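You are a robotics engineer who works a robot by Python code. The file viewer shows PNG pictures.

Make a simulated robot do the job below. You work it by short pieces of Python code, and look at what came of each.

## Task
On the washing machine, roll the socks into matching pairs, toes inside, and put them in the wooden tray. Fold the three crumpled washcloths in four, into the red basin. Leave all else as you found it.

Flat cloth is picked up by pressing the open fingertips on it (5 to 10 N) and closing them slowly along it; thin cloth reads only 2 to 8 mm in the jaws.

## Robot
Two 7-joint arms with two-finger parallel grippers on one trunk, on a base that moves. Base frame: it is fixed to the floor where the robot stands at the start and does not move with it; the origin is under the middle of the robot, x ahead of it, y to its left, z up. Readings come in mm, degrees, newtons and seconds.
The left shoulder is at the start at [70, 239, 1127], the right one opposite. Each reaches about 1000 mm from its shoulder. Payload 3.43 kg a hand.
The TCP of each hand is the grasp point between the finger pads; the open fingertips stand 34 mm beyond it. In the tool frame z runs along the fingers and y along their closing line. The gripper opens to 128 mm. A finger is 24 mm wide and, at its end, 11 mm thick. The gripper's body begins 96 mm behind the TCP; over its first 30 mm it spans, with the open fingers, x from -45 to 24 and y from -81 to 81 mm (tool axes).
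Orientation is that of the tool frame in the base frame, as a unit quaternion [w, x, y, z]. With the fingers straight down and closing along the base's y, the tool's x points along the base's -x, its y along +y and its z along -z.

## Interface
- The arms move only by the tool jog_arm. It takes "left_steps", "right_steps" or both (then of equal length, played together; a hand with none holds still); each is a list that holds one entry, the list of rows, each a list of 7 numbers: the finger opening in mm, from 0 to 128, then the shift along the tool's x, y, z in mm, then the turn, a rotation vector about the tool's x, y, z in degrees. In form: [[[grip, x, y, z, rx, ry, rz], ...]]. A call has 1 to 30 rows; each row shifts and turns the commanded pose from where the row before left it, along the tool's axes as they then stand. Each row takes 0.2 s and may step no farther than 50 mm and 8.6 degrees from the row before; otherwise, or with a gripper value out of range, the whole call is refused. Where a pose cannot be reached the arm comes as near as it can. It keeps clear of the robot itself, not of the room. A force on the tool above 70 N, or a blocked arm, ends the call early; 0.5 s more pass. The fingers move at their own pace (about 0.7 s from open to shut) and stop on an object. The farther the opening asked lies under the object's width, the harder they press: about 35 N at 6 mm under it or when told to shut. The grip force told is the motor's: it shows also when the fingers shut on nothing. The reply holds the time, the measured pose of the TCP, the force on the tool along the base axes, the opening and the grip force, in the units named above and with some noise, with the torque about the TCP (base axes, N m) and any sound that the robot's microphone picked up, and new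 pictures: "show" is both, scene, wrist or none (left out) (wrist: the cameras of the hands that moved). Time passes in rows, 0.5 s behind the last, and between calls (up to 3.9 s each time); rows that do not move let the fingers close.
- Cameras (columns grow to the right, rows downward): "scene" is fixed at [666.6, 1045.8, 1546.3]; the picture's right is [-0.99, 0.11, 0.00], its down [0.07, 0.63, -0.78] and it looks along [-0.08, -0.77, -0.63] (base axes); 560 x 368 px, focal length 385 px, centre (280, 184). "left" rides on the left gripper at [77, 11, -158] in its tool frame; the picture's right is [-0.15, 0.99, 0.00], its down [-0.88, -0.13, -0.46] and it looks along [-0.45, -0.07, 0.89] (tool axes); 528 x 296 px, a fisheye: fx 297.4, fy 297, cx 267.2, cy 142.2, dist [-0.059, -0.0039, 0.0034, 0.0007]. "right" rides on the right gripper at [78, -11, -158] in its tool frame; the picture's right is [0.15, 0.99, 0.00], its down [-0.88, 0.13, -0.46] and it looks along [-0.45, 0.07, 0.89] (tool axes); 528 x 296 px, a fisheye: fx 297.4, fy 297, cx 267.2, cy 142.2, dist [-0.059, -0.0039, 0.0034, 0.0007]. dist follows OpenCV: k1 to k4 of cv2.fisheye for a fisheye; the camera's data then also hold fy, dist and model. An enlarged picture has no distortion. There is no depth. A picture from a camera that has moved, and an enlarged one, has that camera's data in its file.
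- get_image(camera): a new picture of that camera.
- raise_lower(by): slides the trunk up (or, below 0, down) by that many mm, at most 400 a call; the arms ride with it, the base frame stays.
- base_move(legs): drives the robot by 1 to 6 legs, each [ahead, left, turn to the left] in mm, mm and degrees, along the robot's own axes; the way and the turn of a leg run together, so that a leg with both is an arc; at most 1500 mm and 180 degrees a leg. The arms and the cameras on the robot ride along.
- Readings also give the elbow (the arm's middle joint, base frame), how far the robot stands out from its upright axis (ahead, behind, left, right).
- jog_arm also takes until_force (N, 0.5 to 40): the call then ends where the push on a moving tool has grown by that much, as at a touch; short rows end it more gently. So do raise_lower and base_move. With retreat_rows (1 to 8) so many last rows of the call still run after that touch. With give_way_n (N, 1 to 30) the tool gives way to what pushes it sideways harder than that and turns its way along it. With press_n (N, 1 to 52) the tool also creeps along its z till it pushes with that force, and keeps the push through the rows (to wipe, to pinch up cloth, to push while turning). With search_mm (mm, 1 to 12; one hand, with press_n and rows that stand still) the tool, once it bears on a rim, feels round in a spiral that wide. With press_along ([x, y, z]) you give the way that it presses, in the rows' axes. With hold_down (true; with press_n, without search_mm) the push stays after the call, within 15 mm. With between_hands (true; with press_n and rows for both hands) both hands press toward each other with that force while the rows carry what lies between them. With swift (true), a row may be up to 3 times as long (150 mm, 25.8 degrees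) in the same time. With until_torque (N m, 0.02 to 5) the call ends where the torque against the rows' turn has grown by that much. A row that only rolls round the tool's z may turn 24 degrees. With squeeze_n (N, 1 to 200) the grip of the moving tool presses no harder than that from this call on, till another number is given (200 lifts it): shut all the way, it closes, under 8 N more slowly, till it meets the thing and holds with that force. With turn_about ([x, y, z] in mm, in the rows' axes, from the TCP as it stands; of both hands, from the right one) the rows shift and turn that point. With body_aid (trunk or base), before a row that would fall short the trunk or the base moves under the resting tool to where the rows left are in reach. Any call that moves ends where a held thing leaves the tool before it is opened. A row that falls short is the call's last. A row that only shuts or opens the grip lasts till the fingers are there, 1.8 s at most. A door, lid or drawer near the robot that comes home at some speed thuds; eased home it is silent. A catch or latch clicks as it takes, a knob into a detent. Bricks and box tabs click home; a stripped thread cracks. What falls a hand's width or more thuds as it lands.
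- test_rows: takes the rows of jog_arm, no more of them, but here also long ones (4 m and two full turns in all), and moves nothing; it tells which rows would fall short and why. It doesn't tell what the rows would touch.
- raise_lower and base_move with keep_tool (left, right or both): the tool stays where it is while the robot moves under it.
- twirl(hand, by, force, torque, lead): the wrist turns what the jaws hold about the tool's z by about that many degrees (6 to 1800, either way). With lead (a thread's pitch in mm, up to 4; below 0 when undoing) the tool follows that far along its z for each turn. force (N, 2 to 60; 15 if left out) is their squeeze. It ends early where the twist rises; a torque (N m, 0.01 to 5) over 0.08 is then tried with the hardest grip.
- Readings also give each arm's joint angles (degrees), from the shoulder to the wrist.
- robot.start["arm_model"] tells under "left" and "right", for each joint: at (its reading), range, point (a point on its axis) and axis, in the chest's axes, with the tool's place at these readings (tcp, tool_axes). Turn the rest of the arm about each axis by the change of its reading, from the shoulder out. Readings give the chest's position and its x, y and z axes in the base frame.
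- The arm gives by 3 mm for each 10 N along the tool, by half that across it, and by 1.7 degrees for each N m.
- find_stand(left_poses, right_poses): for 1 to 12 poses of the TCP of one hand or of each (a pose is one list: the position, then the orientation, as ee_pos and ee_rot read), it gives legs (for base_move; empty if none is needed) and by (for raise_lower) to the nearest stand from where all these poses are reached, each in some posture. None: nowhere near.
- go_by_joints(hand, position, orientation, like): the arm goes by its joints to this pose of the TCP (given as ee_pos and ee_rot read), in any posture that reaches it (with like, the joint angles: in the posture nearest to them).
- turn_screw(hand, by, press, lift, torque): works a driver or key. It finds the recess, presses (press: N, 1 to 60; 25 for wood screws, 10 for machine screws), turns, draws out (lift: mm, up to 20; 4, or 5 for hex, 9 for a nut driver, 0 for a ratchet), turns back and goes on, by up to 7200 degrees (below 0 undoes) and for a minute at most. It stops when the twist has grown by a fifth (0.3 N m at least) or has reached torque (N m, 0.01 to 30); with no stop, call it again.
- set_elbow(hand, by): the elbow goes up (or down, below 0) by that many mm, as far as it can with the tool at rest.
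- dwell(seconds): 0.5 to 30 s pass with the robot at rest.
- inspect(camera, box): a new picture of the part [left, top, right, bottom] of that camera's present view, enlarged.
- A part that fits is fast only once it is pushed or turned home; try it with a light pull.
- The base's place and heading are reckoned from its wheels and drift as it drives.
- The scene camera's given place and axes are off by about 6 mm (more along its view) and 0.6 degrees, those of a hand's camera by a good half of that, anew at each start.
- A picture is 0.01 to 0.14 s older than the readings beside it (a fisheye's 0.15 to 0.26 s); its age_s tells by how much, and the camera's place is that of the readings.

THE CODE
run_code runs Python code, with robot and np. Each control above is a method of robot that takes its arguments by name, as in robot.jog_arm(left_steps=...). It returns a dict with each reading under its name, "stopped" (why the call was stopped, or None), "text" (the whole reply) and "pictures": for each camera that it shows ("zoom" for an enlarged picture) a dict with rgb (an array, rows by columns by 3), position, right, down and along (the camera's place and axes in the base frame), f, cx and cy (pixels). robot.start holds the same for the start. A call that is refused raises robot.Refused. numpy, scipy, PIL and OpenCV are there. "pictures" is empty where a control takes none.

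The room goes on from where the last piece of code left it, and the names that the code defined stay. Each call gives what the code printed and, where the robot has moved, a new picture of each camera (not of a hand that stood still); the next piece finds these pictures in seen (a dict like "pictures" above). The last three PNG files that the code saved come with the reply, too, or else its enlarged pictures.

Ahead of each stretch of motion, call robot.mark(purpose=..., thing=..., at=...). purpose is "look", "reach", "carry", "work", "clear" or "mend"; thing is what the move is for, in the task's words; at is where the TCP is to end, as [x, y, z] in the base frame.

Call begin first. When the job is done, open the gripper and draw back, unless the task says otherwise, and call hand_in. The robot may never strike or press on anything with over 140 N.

Request:
begin()

```text
The code runs in /workdir/runs/start0.
time: 0.0
left_ee_pos: [621.0, 192.9, 983.6]
left_ee_rot: [-0.001, 0.0, 1.0, 0.0]
left_force: [0.0, 0.0, 0.0]
left_wrist_torque: [0.0, 0.0, 0.0]
left_grip_width: 128.0
left_gripper_force: 0.1
left_joint angles: [97.0, 36.9, -85.6, 97.7, -83.4, 97.7, -118.6]
left_elbow: [429.0, 471.0, 1173.0]
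right_ee_pos: [529.1, -384.8, 1066.3]
right_ee_rot: [-0.001, 0.001, 1.0, 0.002]
right_force: [0.0, 0.0, 0.0]
right_wrist_torque: [0.0, 0.0, 0.0]
right_grip_width: 128.0
right_gripper_force: 0.1
right_joint angles: [122.2, 61.4, -104.5, 107.8, -71.4, 98.5, -134.1]
right_elbow: [270.9, -601.0, 1244.0]
trunk travel left (down, up): [-607.0, 333.0]
robot x, y, heading: [1.1, 1.6, -0.0]
stands out: [670.0, 300.0, 540.0, 680.0]
chest position: [4.5, -0.8, 1126.6]
chest axes: [[1.0, 0.0, -0.004], [0.0, 1.0, 0.0007], [0.004, -0.0007, 1.0]]
at 0 s; pictures: scene, right, left
```

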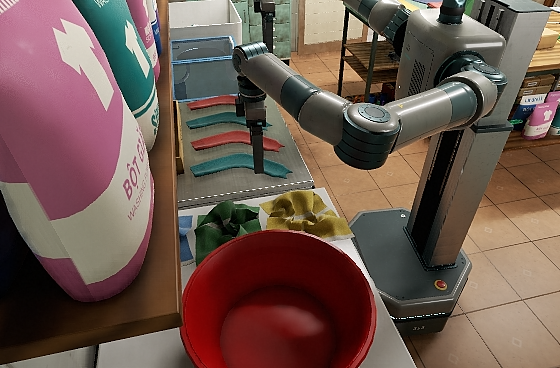

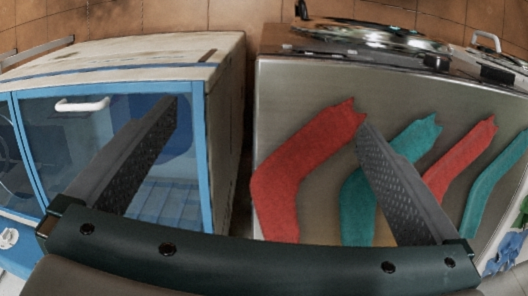

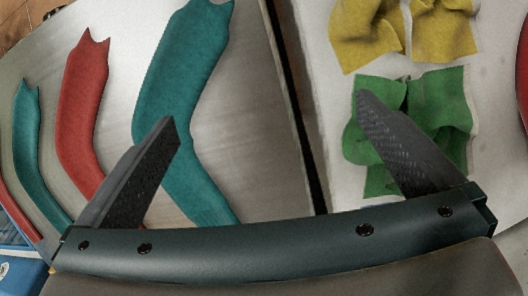

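```python
import numpy as np, cv2, json
from PIL import Image
print({k:(v if k not in('pictures','arm_model','text') else '...') for k,v in robot.start.items()})
print(robot.start['arm_model'])
for c,p in robot.start['pictures'].items():
    print(c,{k:v for k,v in p.items() if k!='rgb'})
r=robot.inspect(camera='scene',box=[150,70,330,210])
r=robot.inspect(camera='scene',box=[160,170,370,290])
r=robot.inspect(camera='scene',box=[150,0,400,170])
```

```text
{'stopped': None, 'text': '...', 'time': 0.0, 'left_ee_pos': [621.0, 192.9, 983.6], 'left_ee_rot': [-0.001, 0.0, 1.0, 0.0], 'left_force': [0.0, 0.0, 0.0], 'left_wrist_torque': [0.0, 0.0, 0.0], 'left_grip_width': 128.0, 'left_gripper_force': 0.1, 'left_joint angles': [97.0, 36.9, -85.6, 97.7, -83.4, 97.7, -118.6], 'left_elbow': [429.0, 471.0, 1173.0], 'right_ee_pos': [529.1, -384.8, 1066.3], 'right_ee_rot': [-0.001, 0.001, 1.0, 0.002], 'right_force': [0.0, 0.0, 0.0], 'right_wrist_torque': [0.0, 0.0, 0.0], 'right_grip_width': 128.0, 'right_gripper_force': 0.1, 'right_joint angles': [122.2, 61.4, -104.5, 107.8, -71.4, 98.5, -134.1], 'right_elbow': [270.9, -601.0, 1244.0], 'trunk travel left (down, up)': [-607.0, 333.0], 'robot x, y, heading': [1.1, 1.6, -0.0], 'stands out': [670.0, 300.0, 540.0, 680.0], 'chest position': [4.5, -0.8, 1126.6], 'chest axes': [[1.0, 0.0, -0.004], [0.0, 1.0, 0.0007], [0.004, -0.0007, 1.0]], 'pictures': '...', 'arm_model': '...'}
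{'left': {'at': [96.96, 36.92, -85.6, 97.73, -83.37, 97.65, -118.56], 'range': [[-66.0, 170.0], [-23.0, 147.0], [-147.0, 147.0], [2.0, 144.0], [-164.0, 164.0], [-115.0, 115.0], [-172.0, 172.0]], 'point': [[65.5, 164.1, 0.5], [65.5, 240.2, 0.5], [167.4, 317.5, 13.3], [424.3, 471.6, 48.1], [503.5, 393.8, 66.7], [611.6, 194.5, 98.1], [612.0, 194.5, 43.1]], 'axis': [[0.0, -1.0, 0.0007], [-0.1252, 0.0007, 0.9921], [-0.7931, -0.6008, -0.0997], [0.1706, -0.062, -0.9834], [-0.4726, 0.8706, -0.1369], [0.8785, 0.4777, 0.0049], [-0.0061, 0.001, 1.0]], 'slides': [False, False, False, False, False, False, False], 'tcp': [613.1, 194.3, -137.9], 'tool_axes': [[-1.0, 0.0005, -0.0061], [0.0005, 1.0, -0.001], [0.0061, -0.001, -1.0]]}, 'right': {'at': [122.16, 61.44, -104.51, 107.79, -71.38, 98.48, -134.11], 'range': [[-66.0, 170.0], [-23.0, 147.0], [-147.0, 147.0], [2.0, 144.0], [-164.0, 164.0], [-115.0, 115.0], [-172.0, 172.0]], 'point': [[65.5, -162.5, 0.7], [65.5, -238.6, 0.8], [117.3, -351.5, 33.8], [266.2, -599.7, 118.7], [361.4, -546.0, 145.7], [518.9, -383.7, 180.8], [519.3, -383.6, 125.8]], 'axis': [[0.0, -1.0, 0.0007], [0.5357, -0.0006, -0.8444], [0.4037, -0.8781, 0.2567], [-0.3327, 0.1205, 0.9353], [0.6881, 0.7092, 0.1534], [-0.7173, 0.6967, -0.0035], [0.0067, 0.0019, -1.0]], 'slides': [False, False, False, False, False, False, False], 'tcp': [520.5, -383.2, -55.2], 'tool_axes': [[-1.0, 0.001, -0.0067], [0.001, 1.0, 0.0019], [0.0067, 0.0019, -1.0]]}}
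scene {'position': array([ 666.6, 1045.8, 1546.3]), 'right': array([-0.9941,  0.1084,  0.    ]), 'down': array([ 0.0684,  0.6272, -0.7759]), 'along': array([-0.0841, -0.7713, -0.6309]), 'f': 384.9, 'cx': 280.0, 'cy': 184.0, 'age_s': 0.08}
right {'position': array([ 451.8, -396.1, 1225.5]), 'right': array([-0.1458,  0.9893,  0.0033]), 'down': array([0.8812, 0.1284, 0.4551]), 'along': array([ 0.4498,  0.0693, -0.8904]), 'f': 297.4, 'cx': 267.2, 'cy': 142.2, 'fy': 297.0, 'dist': array([-0.059 , -0.0039,  0.0034,  0.0007]), 'model': 'fisheye', 'age_s': 0.202}
left {'position': array([ 543.6,  203.9, 1141.2]), 'right': array([1.463e-01, 9.893e-01, 2.000e-04]), 'down': array([ 0.8813, -0.1304,  0.4542]), 'along': array([ 0.4493, -0.0663, -0.8908]), 'f': 297.4, 'cx': 267.2, 'cy': 142.2, 'fy': 297.0, 'dist': array([-0.059 , -0.0039,  0.0034,  0.0007]), 'model': 'fisheye', 'age_s': 0.189}
at 0 s; pictures: 002_zoom.png, 003_zoom.png, 004_zoom.png
```

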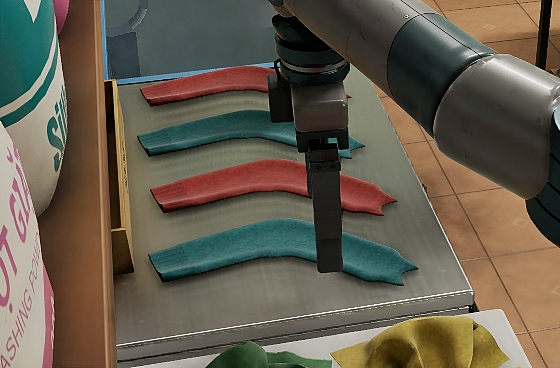

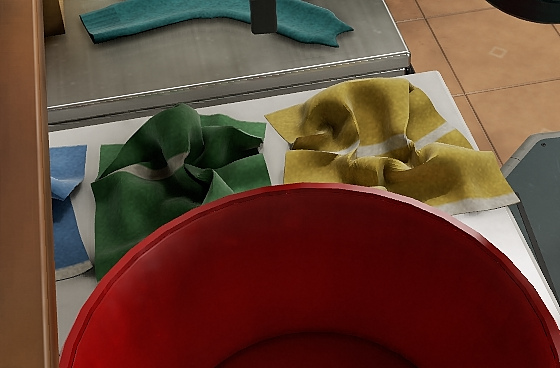

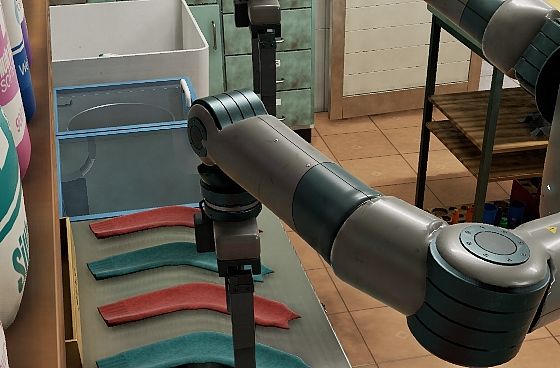

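```python
P0={c:robot.get_image(camera=c)['pictures'][c] for c in ['scene','left','right']}
for c in P0:
    im=Image.fromarray(P0[c]['rgb']); im=im.resize((im.width*3,im.height*3),Image.LANCZOS); im.save(f'big_{c}.png')
```

```text
at 0 s; pictures: big_scene.png, big_left.png, big_right.png
```

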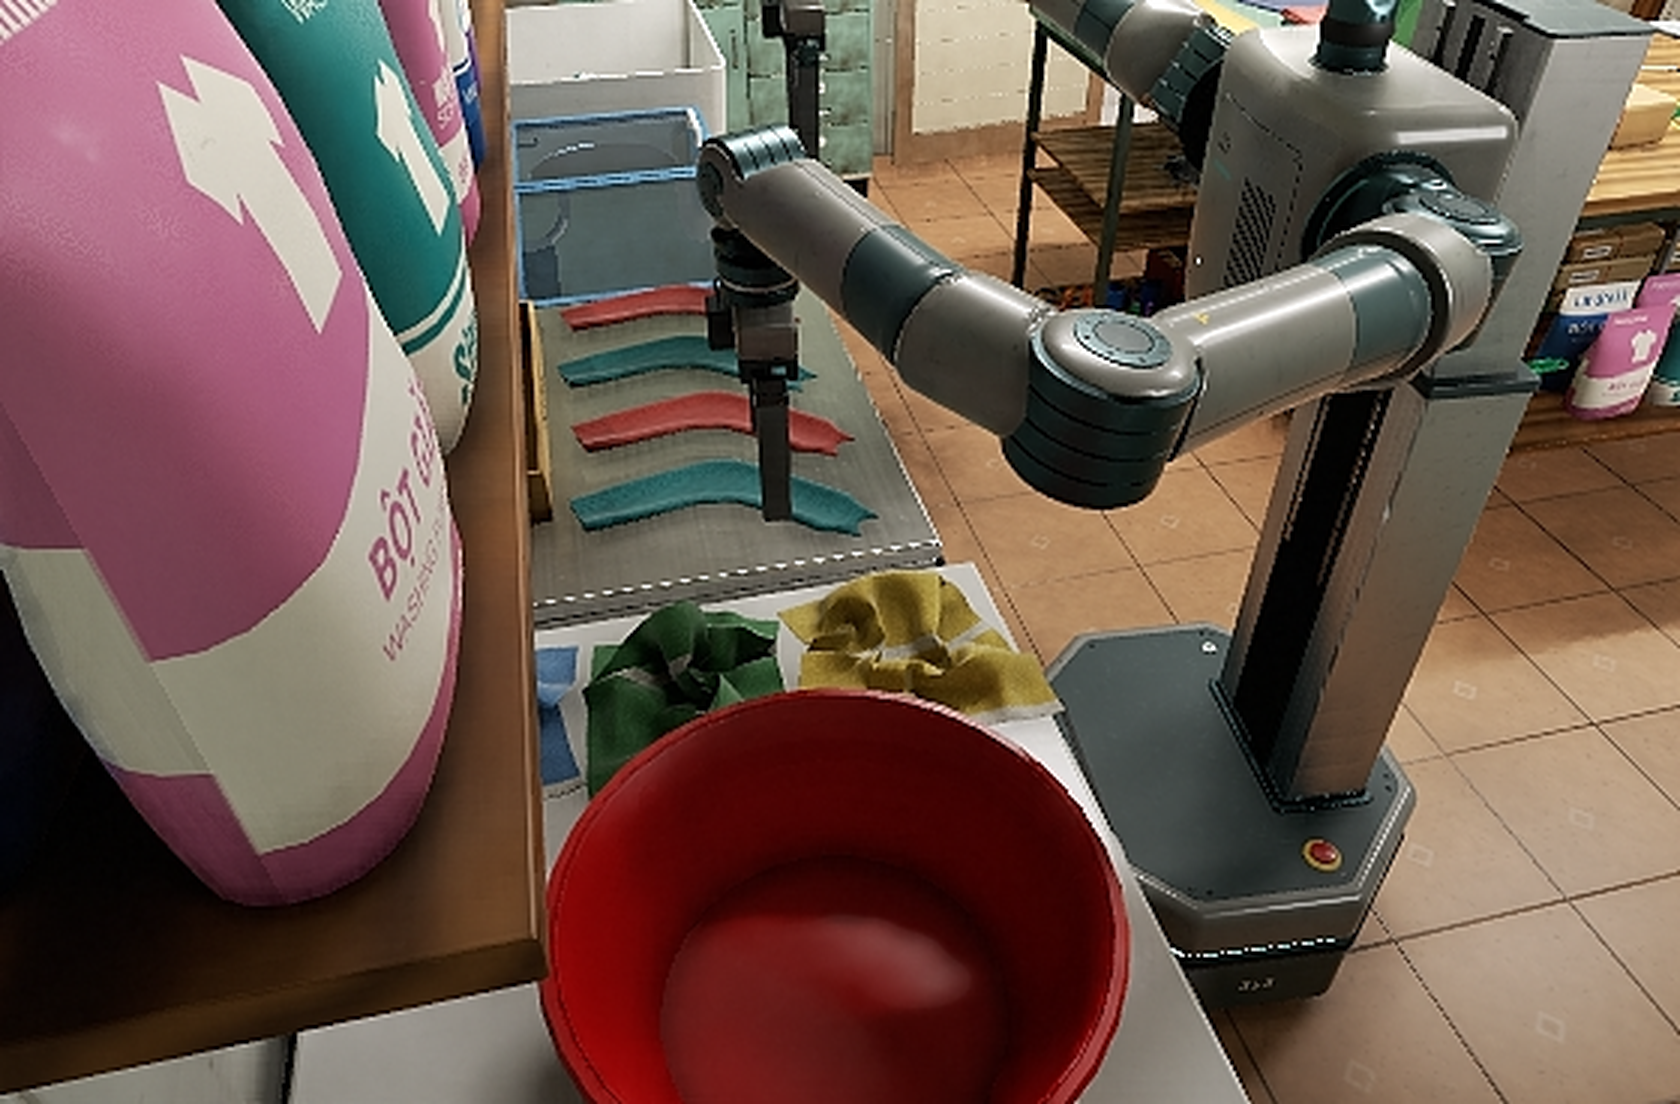

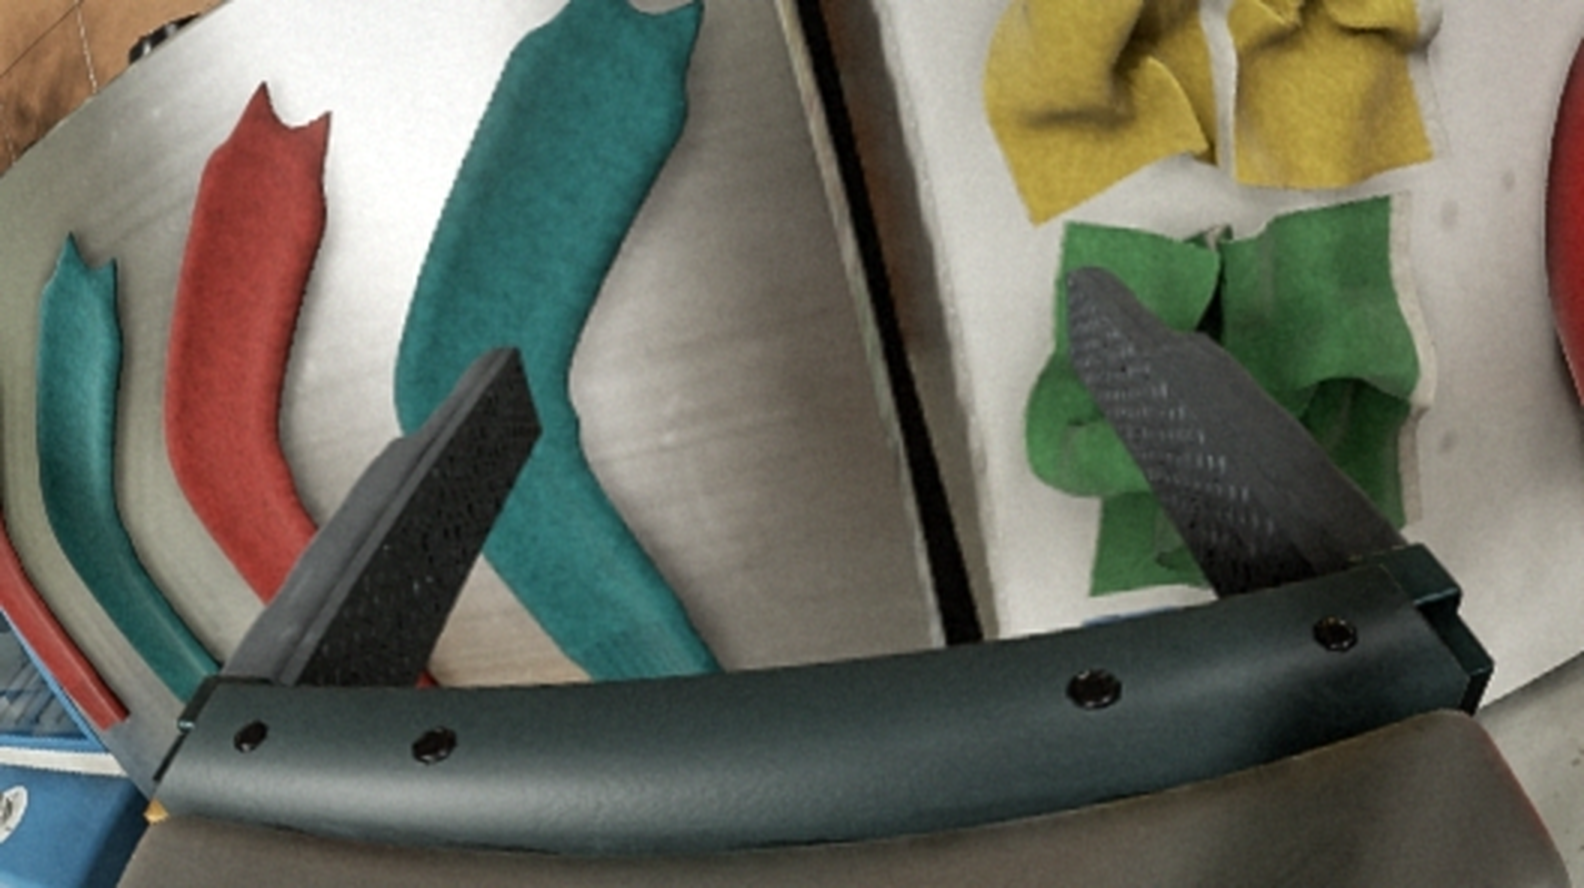

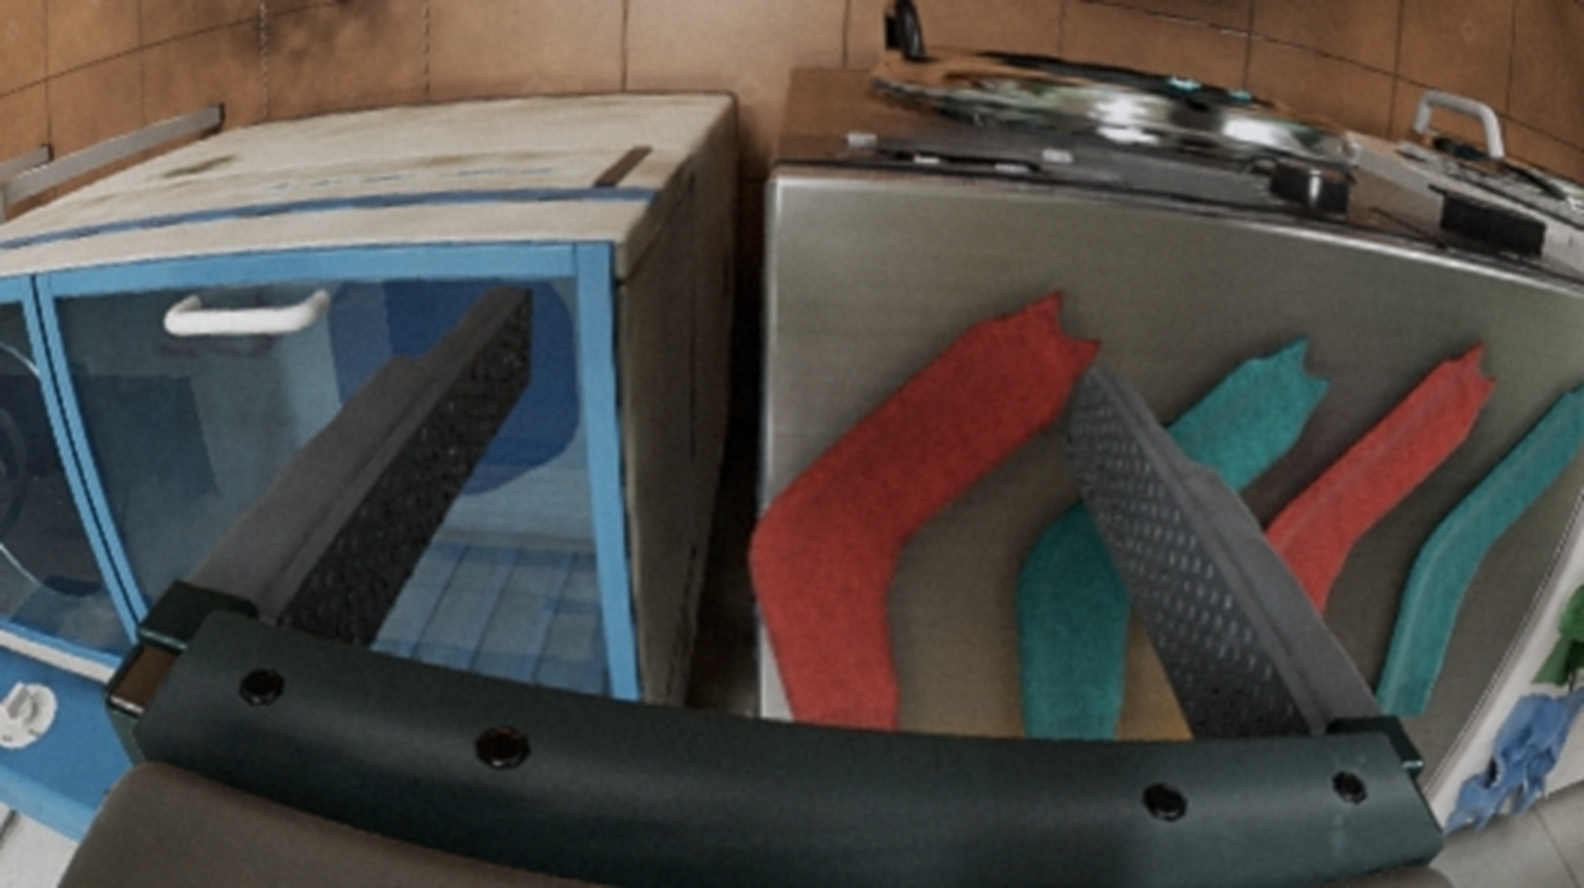

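```python
from scipy.spatial.transform import Rotation as Rot
def ray(p,u,v):
    fx=p['f'];fy=p.get('fy',fx)
    x=(u-p['cx'])/fx;y=(v-p['cy'])/fy
    if p.get('model')=='fisheye':
        td=np.hypot(x,y);k=p['dist'];t=td
        for i in range(20):
            t2=t*t
            f=t*(1+k[0]*t2+k[1]*t2**2+k[2]*t2**3+k[3]*t2**4)-td
            df=1+3*k[0]*t2+5*k[1]*t2**2+7*k[2]*t2**3+9*k[3]*t2**4
            t-=f/df
        s=np.sin(t)/max(td,1e-9)
        d=x*s*np.array(p['right'])+y*s*np.array(p['down'])+np.cos(t)*np.array(p['along'])
    else:
        d=x*np.array(p['right'])+y*np.array(p['down'])+np.array(p['along'])
    return np.array(p['position'],float),d/np.linalg.norm(d)
def proj(p,X):
    X=np.asarray(X,float)-np.array(p['position'])
    x=X@np.array(p['right']);y=X@np.array(p['down']);z=X@np.array(p['along'])
    fx=p['f'];fy=p.get('fy',fx)
    if p.get('model')=='fisheye':
        r=np.hypot(x,y);t=np.arctan2(r,z);k=p['dist'];t2=t*t
        td=t*(1+k[0]*t2+k[1]*t2**2+k[2]*t2**3+k[3]*t2**4)
        s=td/np.maximum(r,1e-9)
        u=p['cx']+fx*x*s;v=p['cy']+fy*y*s
        u=np.where(t>1.3,-1e4,u)
    else:
        u=p['cx']+fx*x/z;v=p['cy']+fy*y/z
        u=np.where(z<=0,-1e4,u)
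    return np.stack([u,v],-1)
def onz(p,u,v,z):
    o,d=ray(p,u,v);return o+d*(z-o[2])/d[2]
def tri(obs):
    A=np.zeros((3,3));b=np.zeros(3);rs=[]
    for p,u,v in obs:
        o,d=ray(p,u,v);M=np.eye(3)-np.outer(d,d);A+=M;b+=M@o;rs.append((o,M))
    X=np.linalg.solve(A,b)
    return X.round(1),[round(float(np.linalg.norm(M@(X-o))),1) for o,M in rs]
def ortho(p,z,xr,yr,s=2.0,name=None,grid=50,pts=None):
    # picture: up = +x, left = +y
    xs=np.arange(xr[1],xr[0],-1/s);ys=np.arange(yr[1],yr[0],-1/s)
    Y,X=np.meshgrid(ys,xs)
    uv=proj(p,np.stack([X,Y,np.full_like(X,z)],-1)).astype(np.float32)
    im=cv2.remap(np.ascontiguousarray(p['rgb']),uv[...,0]-0.5,uv[...,1]-0.5,cv2.INTER_CUBIC)
    im=np.ascontiguousarray(im)
    if grid:
        ov=im.copy()
        for x in range(int(np.ceil(xr[0]/grid))*grid,int(xr[1]),grid):
            r=int((xr[1]-x)*s);cv2.line(ov,(0,r),(im.shape[1],r),(255,255,0),1)
        for y in range(int(np.ceil(yr[0]/grid))*grid,int(yr[1]),grid):
            c=int((yr[1]-y)*s);cv2.line(ov,(c,0),(c,im.shape[0]),(255,255,0),1)
        im=cv2.addWeighted(ov,0.35,im,0.65,0)
        for x in range(int(np.ceil(xr[0]/grid))*grid,int(xr[1]),grid):
            r=int((xr[1]-x)*s);cv2.putText(im,str(x),(2,r-2),0,0.45,(255,0,255),1)
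        for y in range(int(np.ceil(yr[0]/grid))*grid,int(yr[1]),grid):
            c=int((yr[1]-y)*s);cv2.putText(im,str(y),(c+2,12),0,0.45,(255,0,255),1)
    if pts is not None:
        for q in pts: cv2.circle(im,(int((yr[1]-q[1])*s),int((xr[1]-q[0])*s)),4,(0,255,0),1)
    if name: Image.fromarray(im).save(name)
    return im
S,L,R=P0['scene'],P0['left'],P0['right']
# tips
print('red2 tipA',tri([(L,264/3,82/3),(R,1482/3,343/3),(S,853/3,437/3)]))
print('red2 tipB',tri([(L,331/3,112/3),(R,1496/3,381/3),(S,838/3,455/3)]))
print('teal1 tipA',tri([(L,71/3,233/3),(R,1307/3,338/3)]))
print('teal1 tipB',tri([(L,116/3,258/3),(R,1329/3,381/3)]))
print('teal2 tipB',tri([(L,703/3,0/3),(S,858/3,534/3)]))
print('teal2 cuff',tri([(R,1425/3,713/3),(S,583/3,530/3)]))
print('green corner',tri([(L,1067/3,222/3),(S,779/3,622/3)]))
print('yellow corner',tri([(L,1036/3,225/3),(S,779/3,612/3)]))
print('red1 cuff',tri([(L,128/3,718/3),(S,570/3,328/3)]))
```

```text
red2 tipA (array([528.1,  13. , 860.6]), [9.2, 2.9, 11.9])
red2 tipB (array([547.9,  40.6, 859.1]), [9.1, 3.1, 11.5])
teal1 tipA (array([ 546.2, -123.4,  860.8]), [3.6, 3.6])
teal1 tipB (array([566.3, -97.6, 858.9]), [3.9, 3.9])
teal2 tipB (array([544. , 172.6, 852.4]), [9.7, 9.7])
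teal2 cuff (array([815.6, 153.1, 864.1]), [1.5, 1.5])
green corner (array([632.6, 284.8, 845.7]), [6.0, 6.0])
yellow corner (array([632. , 272.9, 847. ]), [5.8, 5.8])
red1 cuff (array([ 872. , -349.7,  819.4]), [2.8, 2.8])
at 0 s; pictures: none, as the robot has not moved
```

```python
ortho(S,855,(400,1050),(-450,950),1.1,'o_s.png');ortho(L,855,(400,1050),(-450,650),1.3,'o_l.png');ortho(R,855,(400,1050),(-450,650),1.3,'o_r.png')
```

```text
at 0 s; pictures: o_s.png, o_l.png, o_r.png
```

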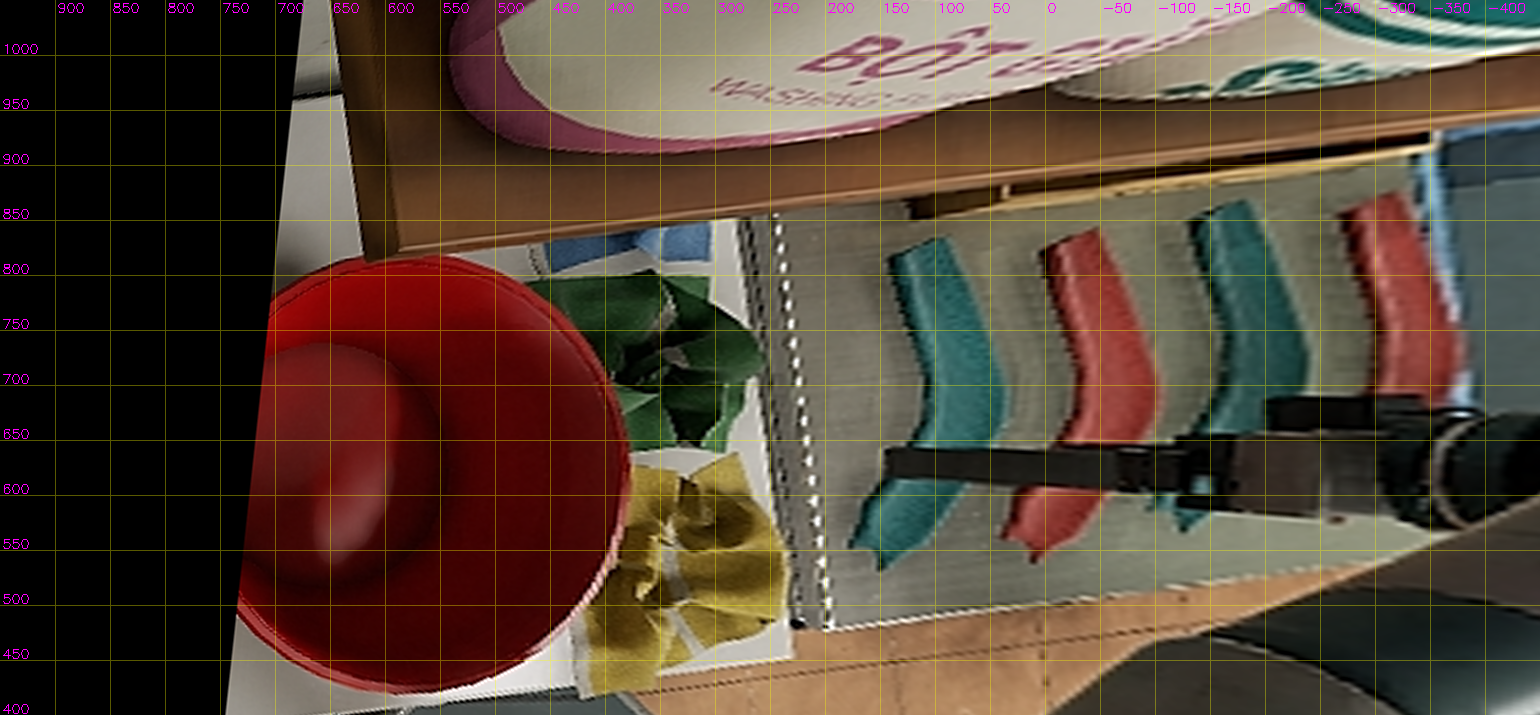

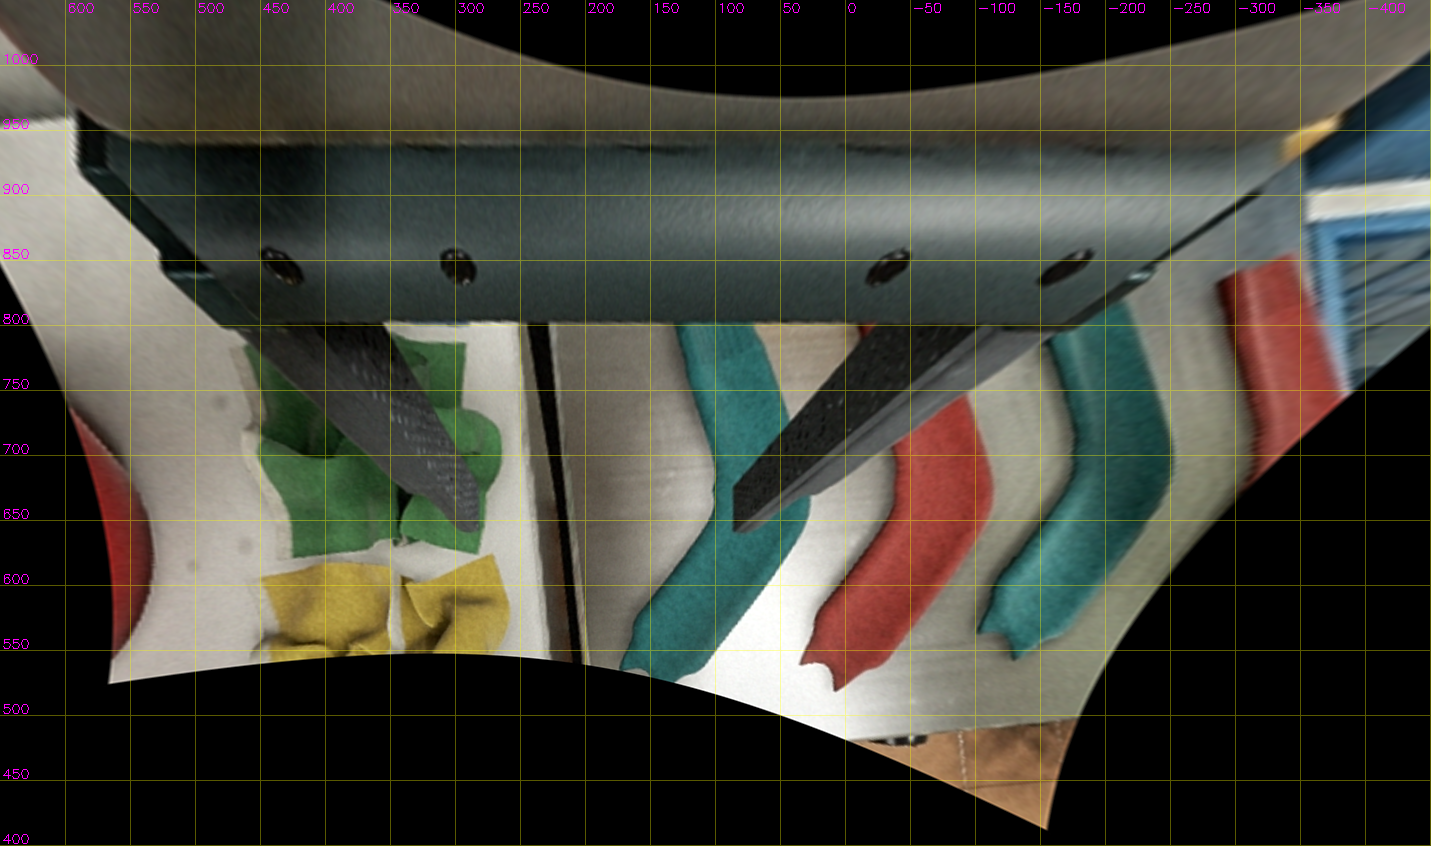

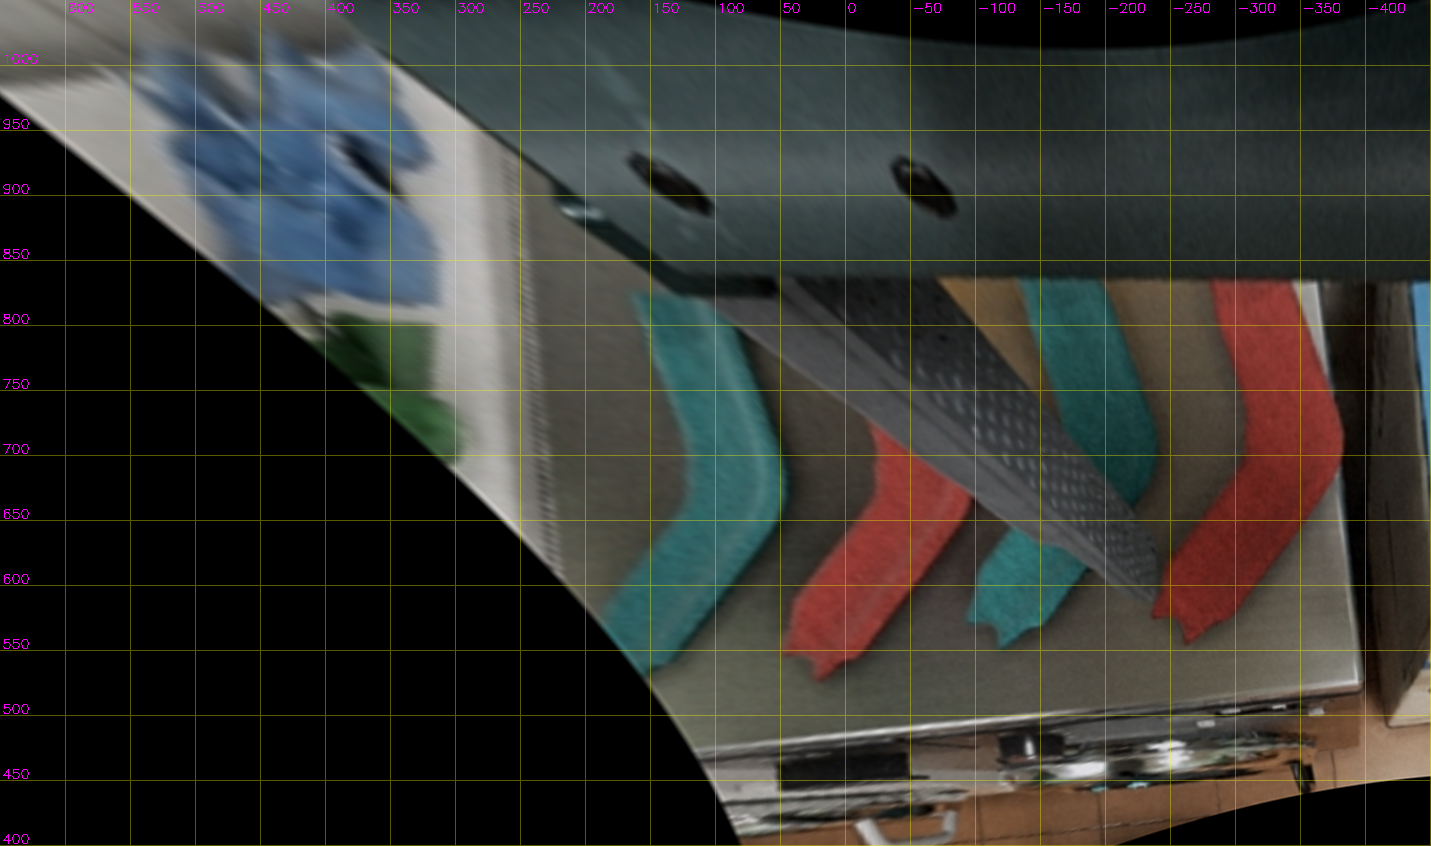

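```python
r=robot.inspect(camera='scene',box=[165,120,258,182])
r=robot.inspect(camera='left',box=[120,0,260,100])
r=robot.inspect(camera='scene',box=[160,85,240,185])
```

```text
at 0 s; pictures: 008_zoom.png, 009_zoom.png, 010_zoom.png
```

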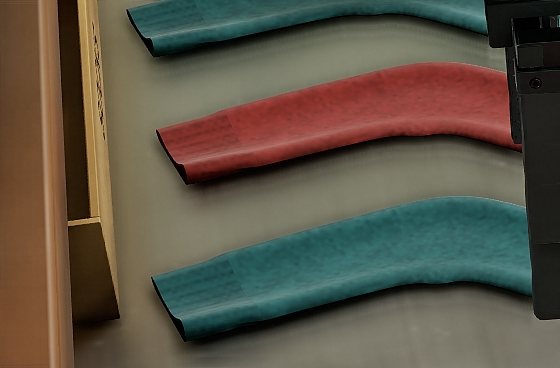

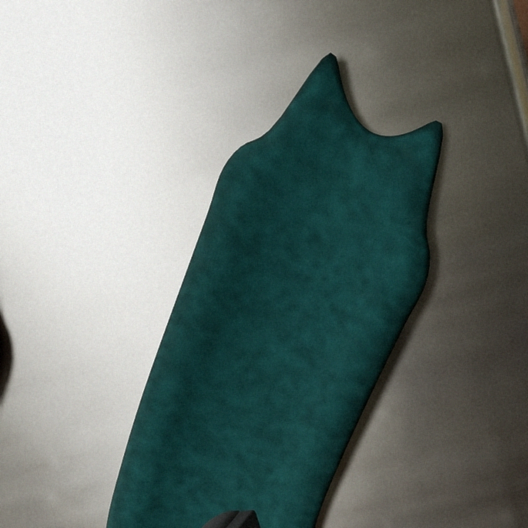

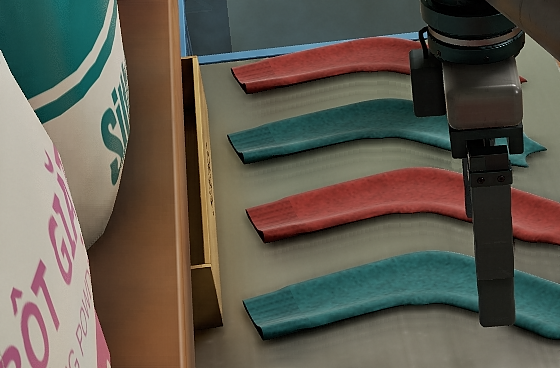

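```python
from scipy.optimize import least_squares
AM=robot.start['arm_model']
ST=dict(robot.start)
def upd(r):
    for k,v in r.items():
        if k not in('pictures','text'): ST[k]=v
    return r
def q2R(q): return Rot.from_quat([q[1],q[2],q[3],q[0]]).as_matrix()
def R2q(M):
    q=Rot.from_matrix(M).as_quat();return [float(q[3]),float(q[0]),float(q[1]),float(q[2])]
def chest(): return np.array(ST['chest position'],float),np.array(ST['chest axes'],float).T
def fk(h,q,ch=None,full=False):
    m=AM[h];Rm=np.eye(3);t=np.zeros(3);pts=[]
    for i in range(7):
        a=np.array(m['axis'][i]);a=a/np.linalg.norm(a);p=np.array(m['point'][i])
        pts.append(Rm@p+t)
        Ri=Rot.from_rotvec(a*np.radians(q[i]-m['at'][i])).as_matrix()
        t=Rm@(p-Ri@p)+t;Rm=Rm@Ri
    cp,cR=ch if ch is not None else chest()
    P=cp+cR@(Rm@np.array(m['tcp'])+t);M=cR@Rm@np.array(m['tool_axes']).T
    if full: return P,M,[cp+cR@p for p in pts]
    return P,M
def ik(h,P,M,q0,ch=None,w=0.02):
    rg=np.array(AM[h]['range']);q0=np.clip(np.array(q0,float),rg[:,0]+1,rg[:,1]-1)
    def f(q):
        p,m=fk(h,q,ch)
        return np.r_[p-P,np.degrees(Rot.from_matrix(m@M.T).as_rotvec())*4,w*(q-q0)]
    s=least_squares(f,q0,bounds=(rg[:,0],rg[:,1]))
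    return s.x.round(1),round(float(np.linalg.norm(s.fun[:6])),1)
def frame(z,y=None,x=None):
    z=np.array(z,float);z/=np.linalg.norm(z)
    if y is not None:
        y=np.array(y,float);y=y-z*(y@z);y/=np.linalg.norm(y);x=np.cross(y,z)
    else:
        x=np.array(x,float);x=x-z*(x@z);x/=np.linalg.norm(x);y=np.cross(z,x)
    return np.stack([x,y,z],1)
for h in['left','right']:
    print(fk(h,ST[h+'_joint angles'],full=True))
# tray
Z1=robot.inspect(camera='scene',box=[165,120,258,182])['pictures']['zoom']
Z3=robot.inspect(camera='scene',box=[160,85,240,185])['pictures']['zoom']
b=onz(Z1,119,318,852);print('tray near bottom',b)
for z in (900,910,920,930,940): print(z,onz(Z1,100,217,z),onz(Z3,196,57,z))
for z in (1150,1200,1250,1300,1350): print(z,onz(S,545/3,938/3,z).round(),onz(S,0,1020/3,z).round(),onz(S,505/3,0,z).round(), 'pouch',onz(S,265/3,905/3,z).round(),onz(S,450/3,450/3,z).round())
Z4=robot.inspect(camera='scene',box=[120,270,213,368])
Z5=robot.inspect(camera='scene',box=[0,260,200,368])
```

```text
(array([617.27642872, 193.73293155, 986.7819089 ]), array([[-1.00002234e+00,  9.52797111e-04,  2.80489719e-03],
       [ 9.63580771e-04,  1.00000019e+00,  6.69958470e-04],
       [-2.80375249e-03,  6.69584092e-04, -1.00002319e+00]]), [array([  70.002  ,  163.29965, 1126.95287]), array([  70.00196281,  239.39965   , 1127.00614014]), array([ 171.97122111,  316.65483359, 1139.52711165]), array([ 429.04007178,  470.63996919, 1173.59337712]), array([ 508.31544361,  392.84114985, 1191.87841744]), array([ 616.5540948 ,  193.53880375, 1222.78752114]), array([ 616.772851  ,  193.63066718, 1167.78612487])])
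(array([ 524.88213096, -383.7742289 , 1069.46249377]), array([[-1.00002461e+00,  4.34592180e-04,  3.53338456e-03],
       [ 4.30842995e-04,  1.00000093e+00,  1.75287746e-03],
       [-3.53453558e-03,  1.74770930e-03, -1.00002472e+00]]), [array([  70.0028 , -163.30049, 1126.92425]), array([  70.00316738, -239.40056   , 1126.97098012]), array([ 121.97901214, -352.28078386, 1159.76300162]), array([ 271.30458905, -600.42000281, 1244.09550904]), array([ 366.54751162, -546.65322639, 1270.81215368]), array([ 524.02948086, -384.23952416, 1305.46839402]), array([ 524.25532045, -384.14759251, 1250.46693559])])
tray near bottom [849.89229164 117.73401087 852.        ]
900 [853.27508986  98.27103676 900.        ] [ 899.37103221 -262.36622103  900.        ]
910 [850.38672393 112.93185934 910.        ] [ 895.76943803 -242.1253697   910.        ]
920 [847.49835801 127.59268192 920.        ] [ 892.16784384 -221.88451838  920.        ]
930 [844.60999208 142.2535045  930.        ] [ 888.56624966 -201.64366706  930.        ]
940 [841.72162615 156.91432708 940.        ] [ 884.96465547 -181.40281573  940.        ]
1150 [ 752.  783. 1150.] [ 946.  796. 1150.] [ 928. -635. 1150.] pouch [ 864.  757. 1150.] [ 840.  437. 1150.]
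1200 [ 742.  817. 1200.] [ 911.  827. 1200.] [ 895. -423. 1200.] pouch [ 839.  793. 1200.] [ 818.  514. 1200.]
1250 [ 731.  850. 1250.] [ 876.  859. 1250.] [ 862. -211. 1250.] pouch [ 814.  830. 1250.] [ 796.  591. 1250.]
1300 [ 720.  883. 1300.] [ 840.  891. 1300.] [8.29e+02 1.00e+00 1.30e+03] pouch [ 789.  866. 1300.] [ 774.  668. 1300.]
1350 [ 709.  916. 1350.] [ 805.  922. 1350.] [ 796.  213. 1350.] pouch [ 764.  903. 1350.] [ 752.  744. 1350.]
at 0 s; pictures: 012_zoom.png, 013_zoom.png, 014_zoom.png
```

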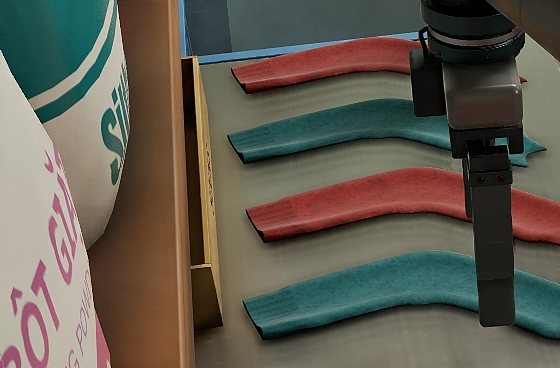

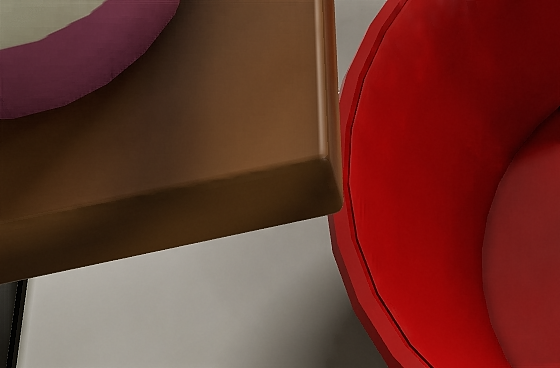

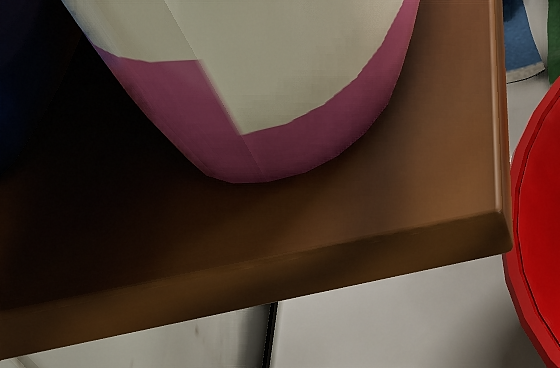

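```python
Z4=Z4['pictures']['zoom'] if 'pictures' in Z4 else Z4
for z in (1180,1200,1230,1260,1300,1350):
    a=onz(Z4,330,157,z)
    o,d=ray(Z4,342,211); t=((a[:2]-o[:2])@d[:2])/(d[:2]@d[:2]); print(z,a.round(),'thick',round(z-(o+d*t)[2],1))
# basin rim
rim=[(545,940),(580,810),(700,715),(850,690),(1000,735),(1100,830),(1130,950),(1105,1070),(560,1060)]
bot=[(660,985),(720,890),(830,857),(950,905),(1000,1000)]
def circ(P):
    P=np.array(P)[:,:2];A=np.c_[2*P,np.ones(len(P))];s=np.linalg.lstsq(A,(P**2).sum(1),rcond=None)[0]
    return s[:2].round(),round(np.sqrt(s[2]+s[0]**2+s[1]**2))
print('bottom',circ([onz(S,u/3,v/3,852) for u,v in bot]))
for z in (960,990,1010,1030): print(z,circ([onz(S,u/3,v/3,z) for u,v in rim]))
qL=ST['left_joint angles']
for hd in (-50,-60,-70,-80):
  zA=np.array([np.cos(np.radians(hd)),np.sin(np.radians(hd)),0])
  for nm,xv in(('cam up',[0,0,1]),('cam down',[0,0,-1])):
    q,e=ik('left',np.array([570,-40,1020.]),frame(zA,x=xv),qL)
    print(hd,nm,q,e,fk('left',q,full=True)[2][3].round())
```

```text
1180 [ 748.  802. 1180.] thick 27.7
1200 [ 744.  815. 1200.] thick 26.2
1230 [ 737.  835. 1230.] thick 23.9
1260 [ 730.  855. 1260.] thick 21.6
1300 [ 721.  882. 1300.] thick 18.6
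1350 [ 710.  915. 1350.] thick 14.8
bottom (array([632., 651.]), 111)
960 (array([627., 651.]), 172)
990 (array([629., 671.]), 163)
1010 (array([630., 684.]), 157)
1030 (array([631., 698.]), 151)
-50 cam up [ 72.7  38.2 -89.7 132.5 -15.6 -44.  -92.1] 0.0 [ 411.  479. 1021.]
-50 cam down [  40.3   27.9  -49.6  132.5 -164.    44.2 -144.1] 0.0 [339. 418. 843.]
-60 cam up [ 76.1  41.4 -92.2 127.8 -20.2 -27.1 -84.4] 0.0 [ 402.  498. 1043.]
-60 cam down [  48.2   35.1  -56.7  127.8 -152.1   29.2 -145.9] 0.0 [355. 463. 896.]
-70 cam up [  31.1   16.7  -25.3  121.8 -110.1   51.5  -18.9] 0.0 [309. 349. 787.]
-70 cam down [  58.6   40.2  -67.7  121.8 -130.4   13.5 -160. ] 0.0 [372. 493. 957.]
-80 cam up [ 68.3  41.6 -78.4 114.8 -38.6   9.8 -67. ] 0.0 [ 390.  500. 1007.]
-80 cam down [  83.1   41.9  -98.4  114.8 -132.3  -11.2 -148.4] 0.0 [ 407.  502. 1081.]
at 0 s; pictures: none, as the robot has not moved
```

```python
from scipy.interpolate import PchipInterpolator
from scipy.spatial.transform import RotationSpline, Slerp
R0=np.diag([-1.,1,-1])
def Rz(a): return Rot.from_euler('z',a,degrees=True).as_matrix()
def Ry(a): return Rot.from_euler('y',a,degrees=True).as_matrix()
def Rx(a): return Rot.from_euler('x',a,degrees=True).as_matrix()
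def ori(yaw=0,tilt=0,spin=0):
    # fingers lean by tilt toward heading yaw; spin = turn about own axis (ccw seen from above)
    return Rz(yaw)@Ry(-tilt)@Rz(spin)@R0
def pose(h): return np.array(ST[h+'_ee_pos'],float),q2R(ST[h+'_ee_rot'])
GR={'left':128.,'right':128.}
def ang(A,B): return np.degrees(np.linalg.norm(Rot.from_matrix(A.T@B).as_rotvec()))
def curve(h,keys,start=None):
    P,M=start if start is not None else pose(h)
    Ps=[P];Ms=[M];Gs=[GR[h]]
    for k in keys:
        Ps.append(np.array(k[0],float) if k[0] is not None else Ps[-1])
        Ms.append(k[1] if len(k)>1 and k[1] is not None else Ms[-1])
        Gs.append(k[2] if len(k)>2 and k[2] is not None else Gs[-1])
    d=[max(np.linalg.norm(Ps[i+1]-Ps[i]),ang(Ms[i],Ms[i+1])*5,1e-3) for i in range(len(keys))]
    s=np.r_[0,np.cumsum(d)]
    fp=PchipInterpolator(s,np.array(Ps));fr=Slerp(s,Rot.from_matrix(np.array(Ms)))
    return (lambda u:(fp(u*s[-1]),fr(min(max(u,0),1)*s[-1]).as_matrix(),float(np.interp(u*s[-1],s,Gs)))),s[-1],(P,M)
def ease(n,k=2):
    v=np.ones(n)
    for i in range(min(k,n//2)):
        v[i]=v[-1-i]=(i+1)/(k+1)
    return np.cumsum(v)/v.sum()
def torows(P,M,samples):
    rows=[]
    for p,m,g in samples:
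        rows.append([float(np.clip(g,0,128))]+list(map(float,M.T@(p-P)))+list(map(float,np.degrees(Rot.from_matrix(M.T@m).as_rotvec()))))
        P,M=p,m
    return rows
def okrows(rows,v): return all(np.linalg.norm(r[1:4])<=min(49.5,v*1.25) and np.linalg.norm(r[4:7])<=8.5 for r in rows)
def plan(v=40,n=None,**kw):
    cs={h:curve(h,k) for h,k in kw.items() if k}
    n=n or max(1,int(np.ceil(max(c[1] for c in cs.values())/v)))
    while True:
        us=ease(n)
        out={h:torows(*c[2],[c[0](u) for u in us]) for h,c in cs.items()}
        if all(okrows(r,v) for r in out.values()): return out
        n+=1
def brief(r,hs=('left','right')):
    s=f"t={r.get('time')} stopped={r.get('stopped')}"
    for h in hs:
        s+=f"\n {h}: pos {r[h+'_ee_pos']} F {r[h+'_force']} grip {r[h+'_grip_width']}/{r[h+'_gripper_force']} q {r[h+'_joint angles']}"
    print(s)
    ex=[l for l in r['text'].split('\n') if not any(l.startswith(p) for p in('time','left_','right_','trunk travel','robot x','stands out','chest'))]
    if any(x.strip() for x in ex): print('  >>',' | '.join(ex))
def run(rows,quiet=False,**opt):
    n=len(next(iter(rows.values())));nch=int(np.ceil(n/30));sz=int(np.ceil(n/nch))
    for i in range(0,n,sz):
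        r=upd(robot.jog_arm(**{h+'_steps':[x[i:i+sz]] for h,x in rows.items()},**opt))
        for h,x in rows.items(): GR[h]=x[i:i+sz][-1][0]
        if r['stopped']: break
    if not quiet or r['stopped']: brief(r,list(rows))
    return r
def test(rows):
    r=robot.test_rows(**{h+'_steps':[x[:30]] for h,x in rows.items()});print(r['text']);return r
def go(v=40,n=None,opt={},quiet=False,**kw): return run(plan(v,n,**kw),quiet=quiet,**opt)
def pic(c): return robot.get_image(camera=c)['pictures'][c]
def big(p,name,k=3):
    im=Image.fromarray(p['rgb']);im.resize((im.width*k,im.height*k),Image.LANCZOS).save(name)
rows=plan(right=[([700,-350,1010],ori(12,14),100),([795,-322,945],ori(17,20),88)])
print(len(rows['right']));test(rows)
# twirl test
hd=-75;zA=np.array([np.cos(np.radians(hd)),np.sin(np.radians(hd)),0])
P,M=pose('left');MA=frame(zA,x=[0,0,-1])
rws=torows(P,M,[(np.array([570,-40,1020.]),MA,60)])
print(rws)
rws+= [[60,0,0,0,0,0,-24]]*23
test({'left':rws})
```

```text
9
every row is in reach
[[60.0, 51.072697927302066, -232.9, -36.29792730207267, 58.065264480931475, -75.82362169993736, 58.181511256669076]]
left hand would fall short: row 18, 19, 20, 21, 22, 23, 24 (row 18: the arm would meet the robot's body; short by 0.0 mm and 20.0 degrees; another posture of the arm reaches the last pose; with body_aid the robot looks for a place from which the rows are in reach)
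at 0 s; pictures: scene
```

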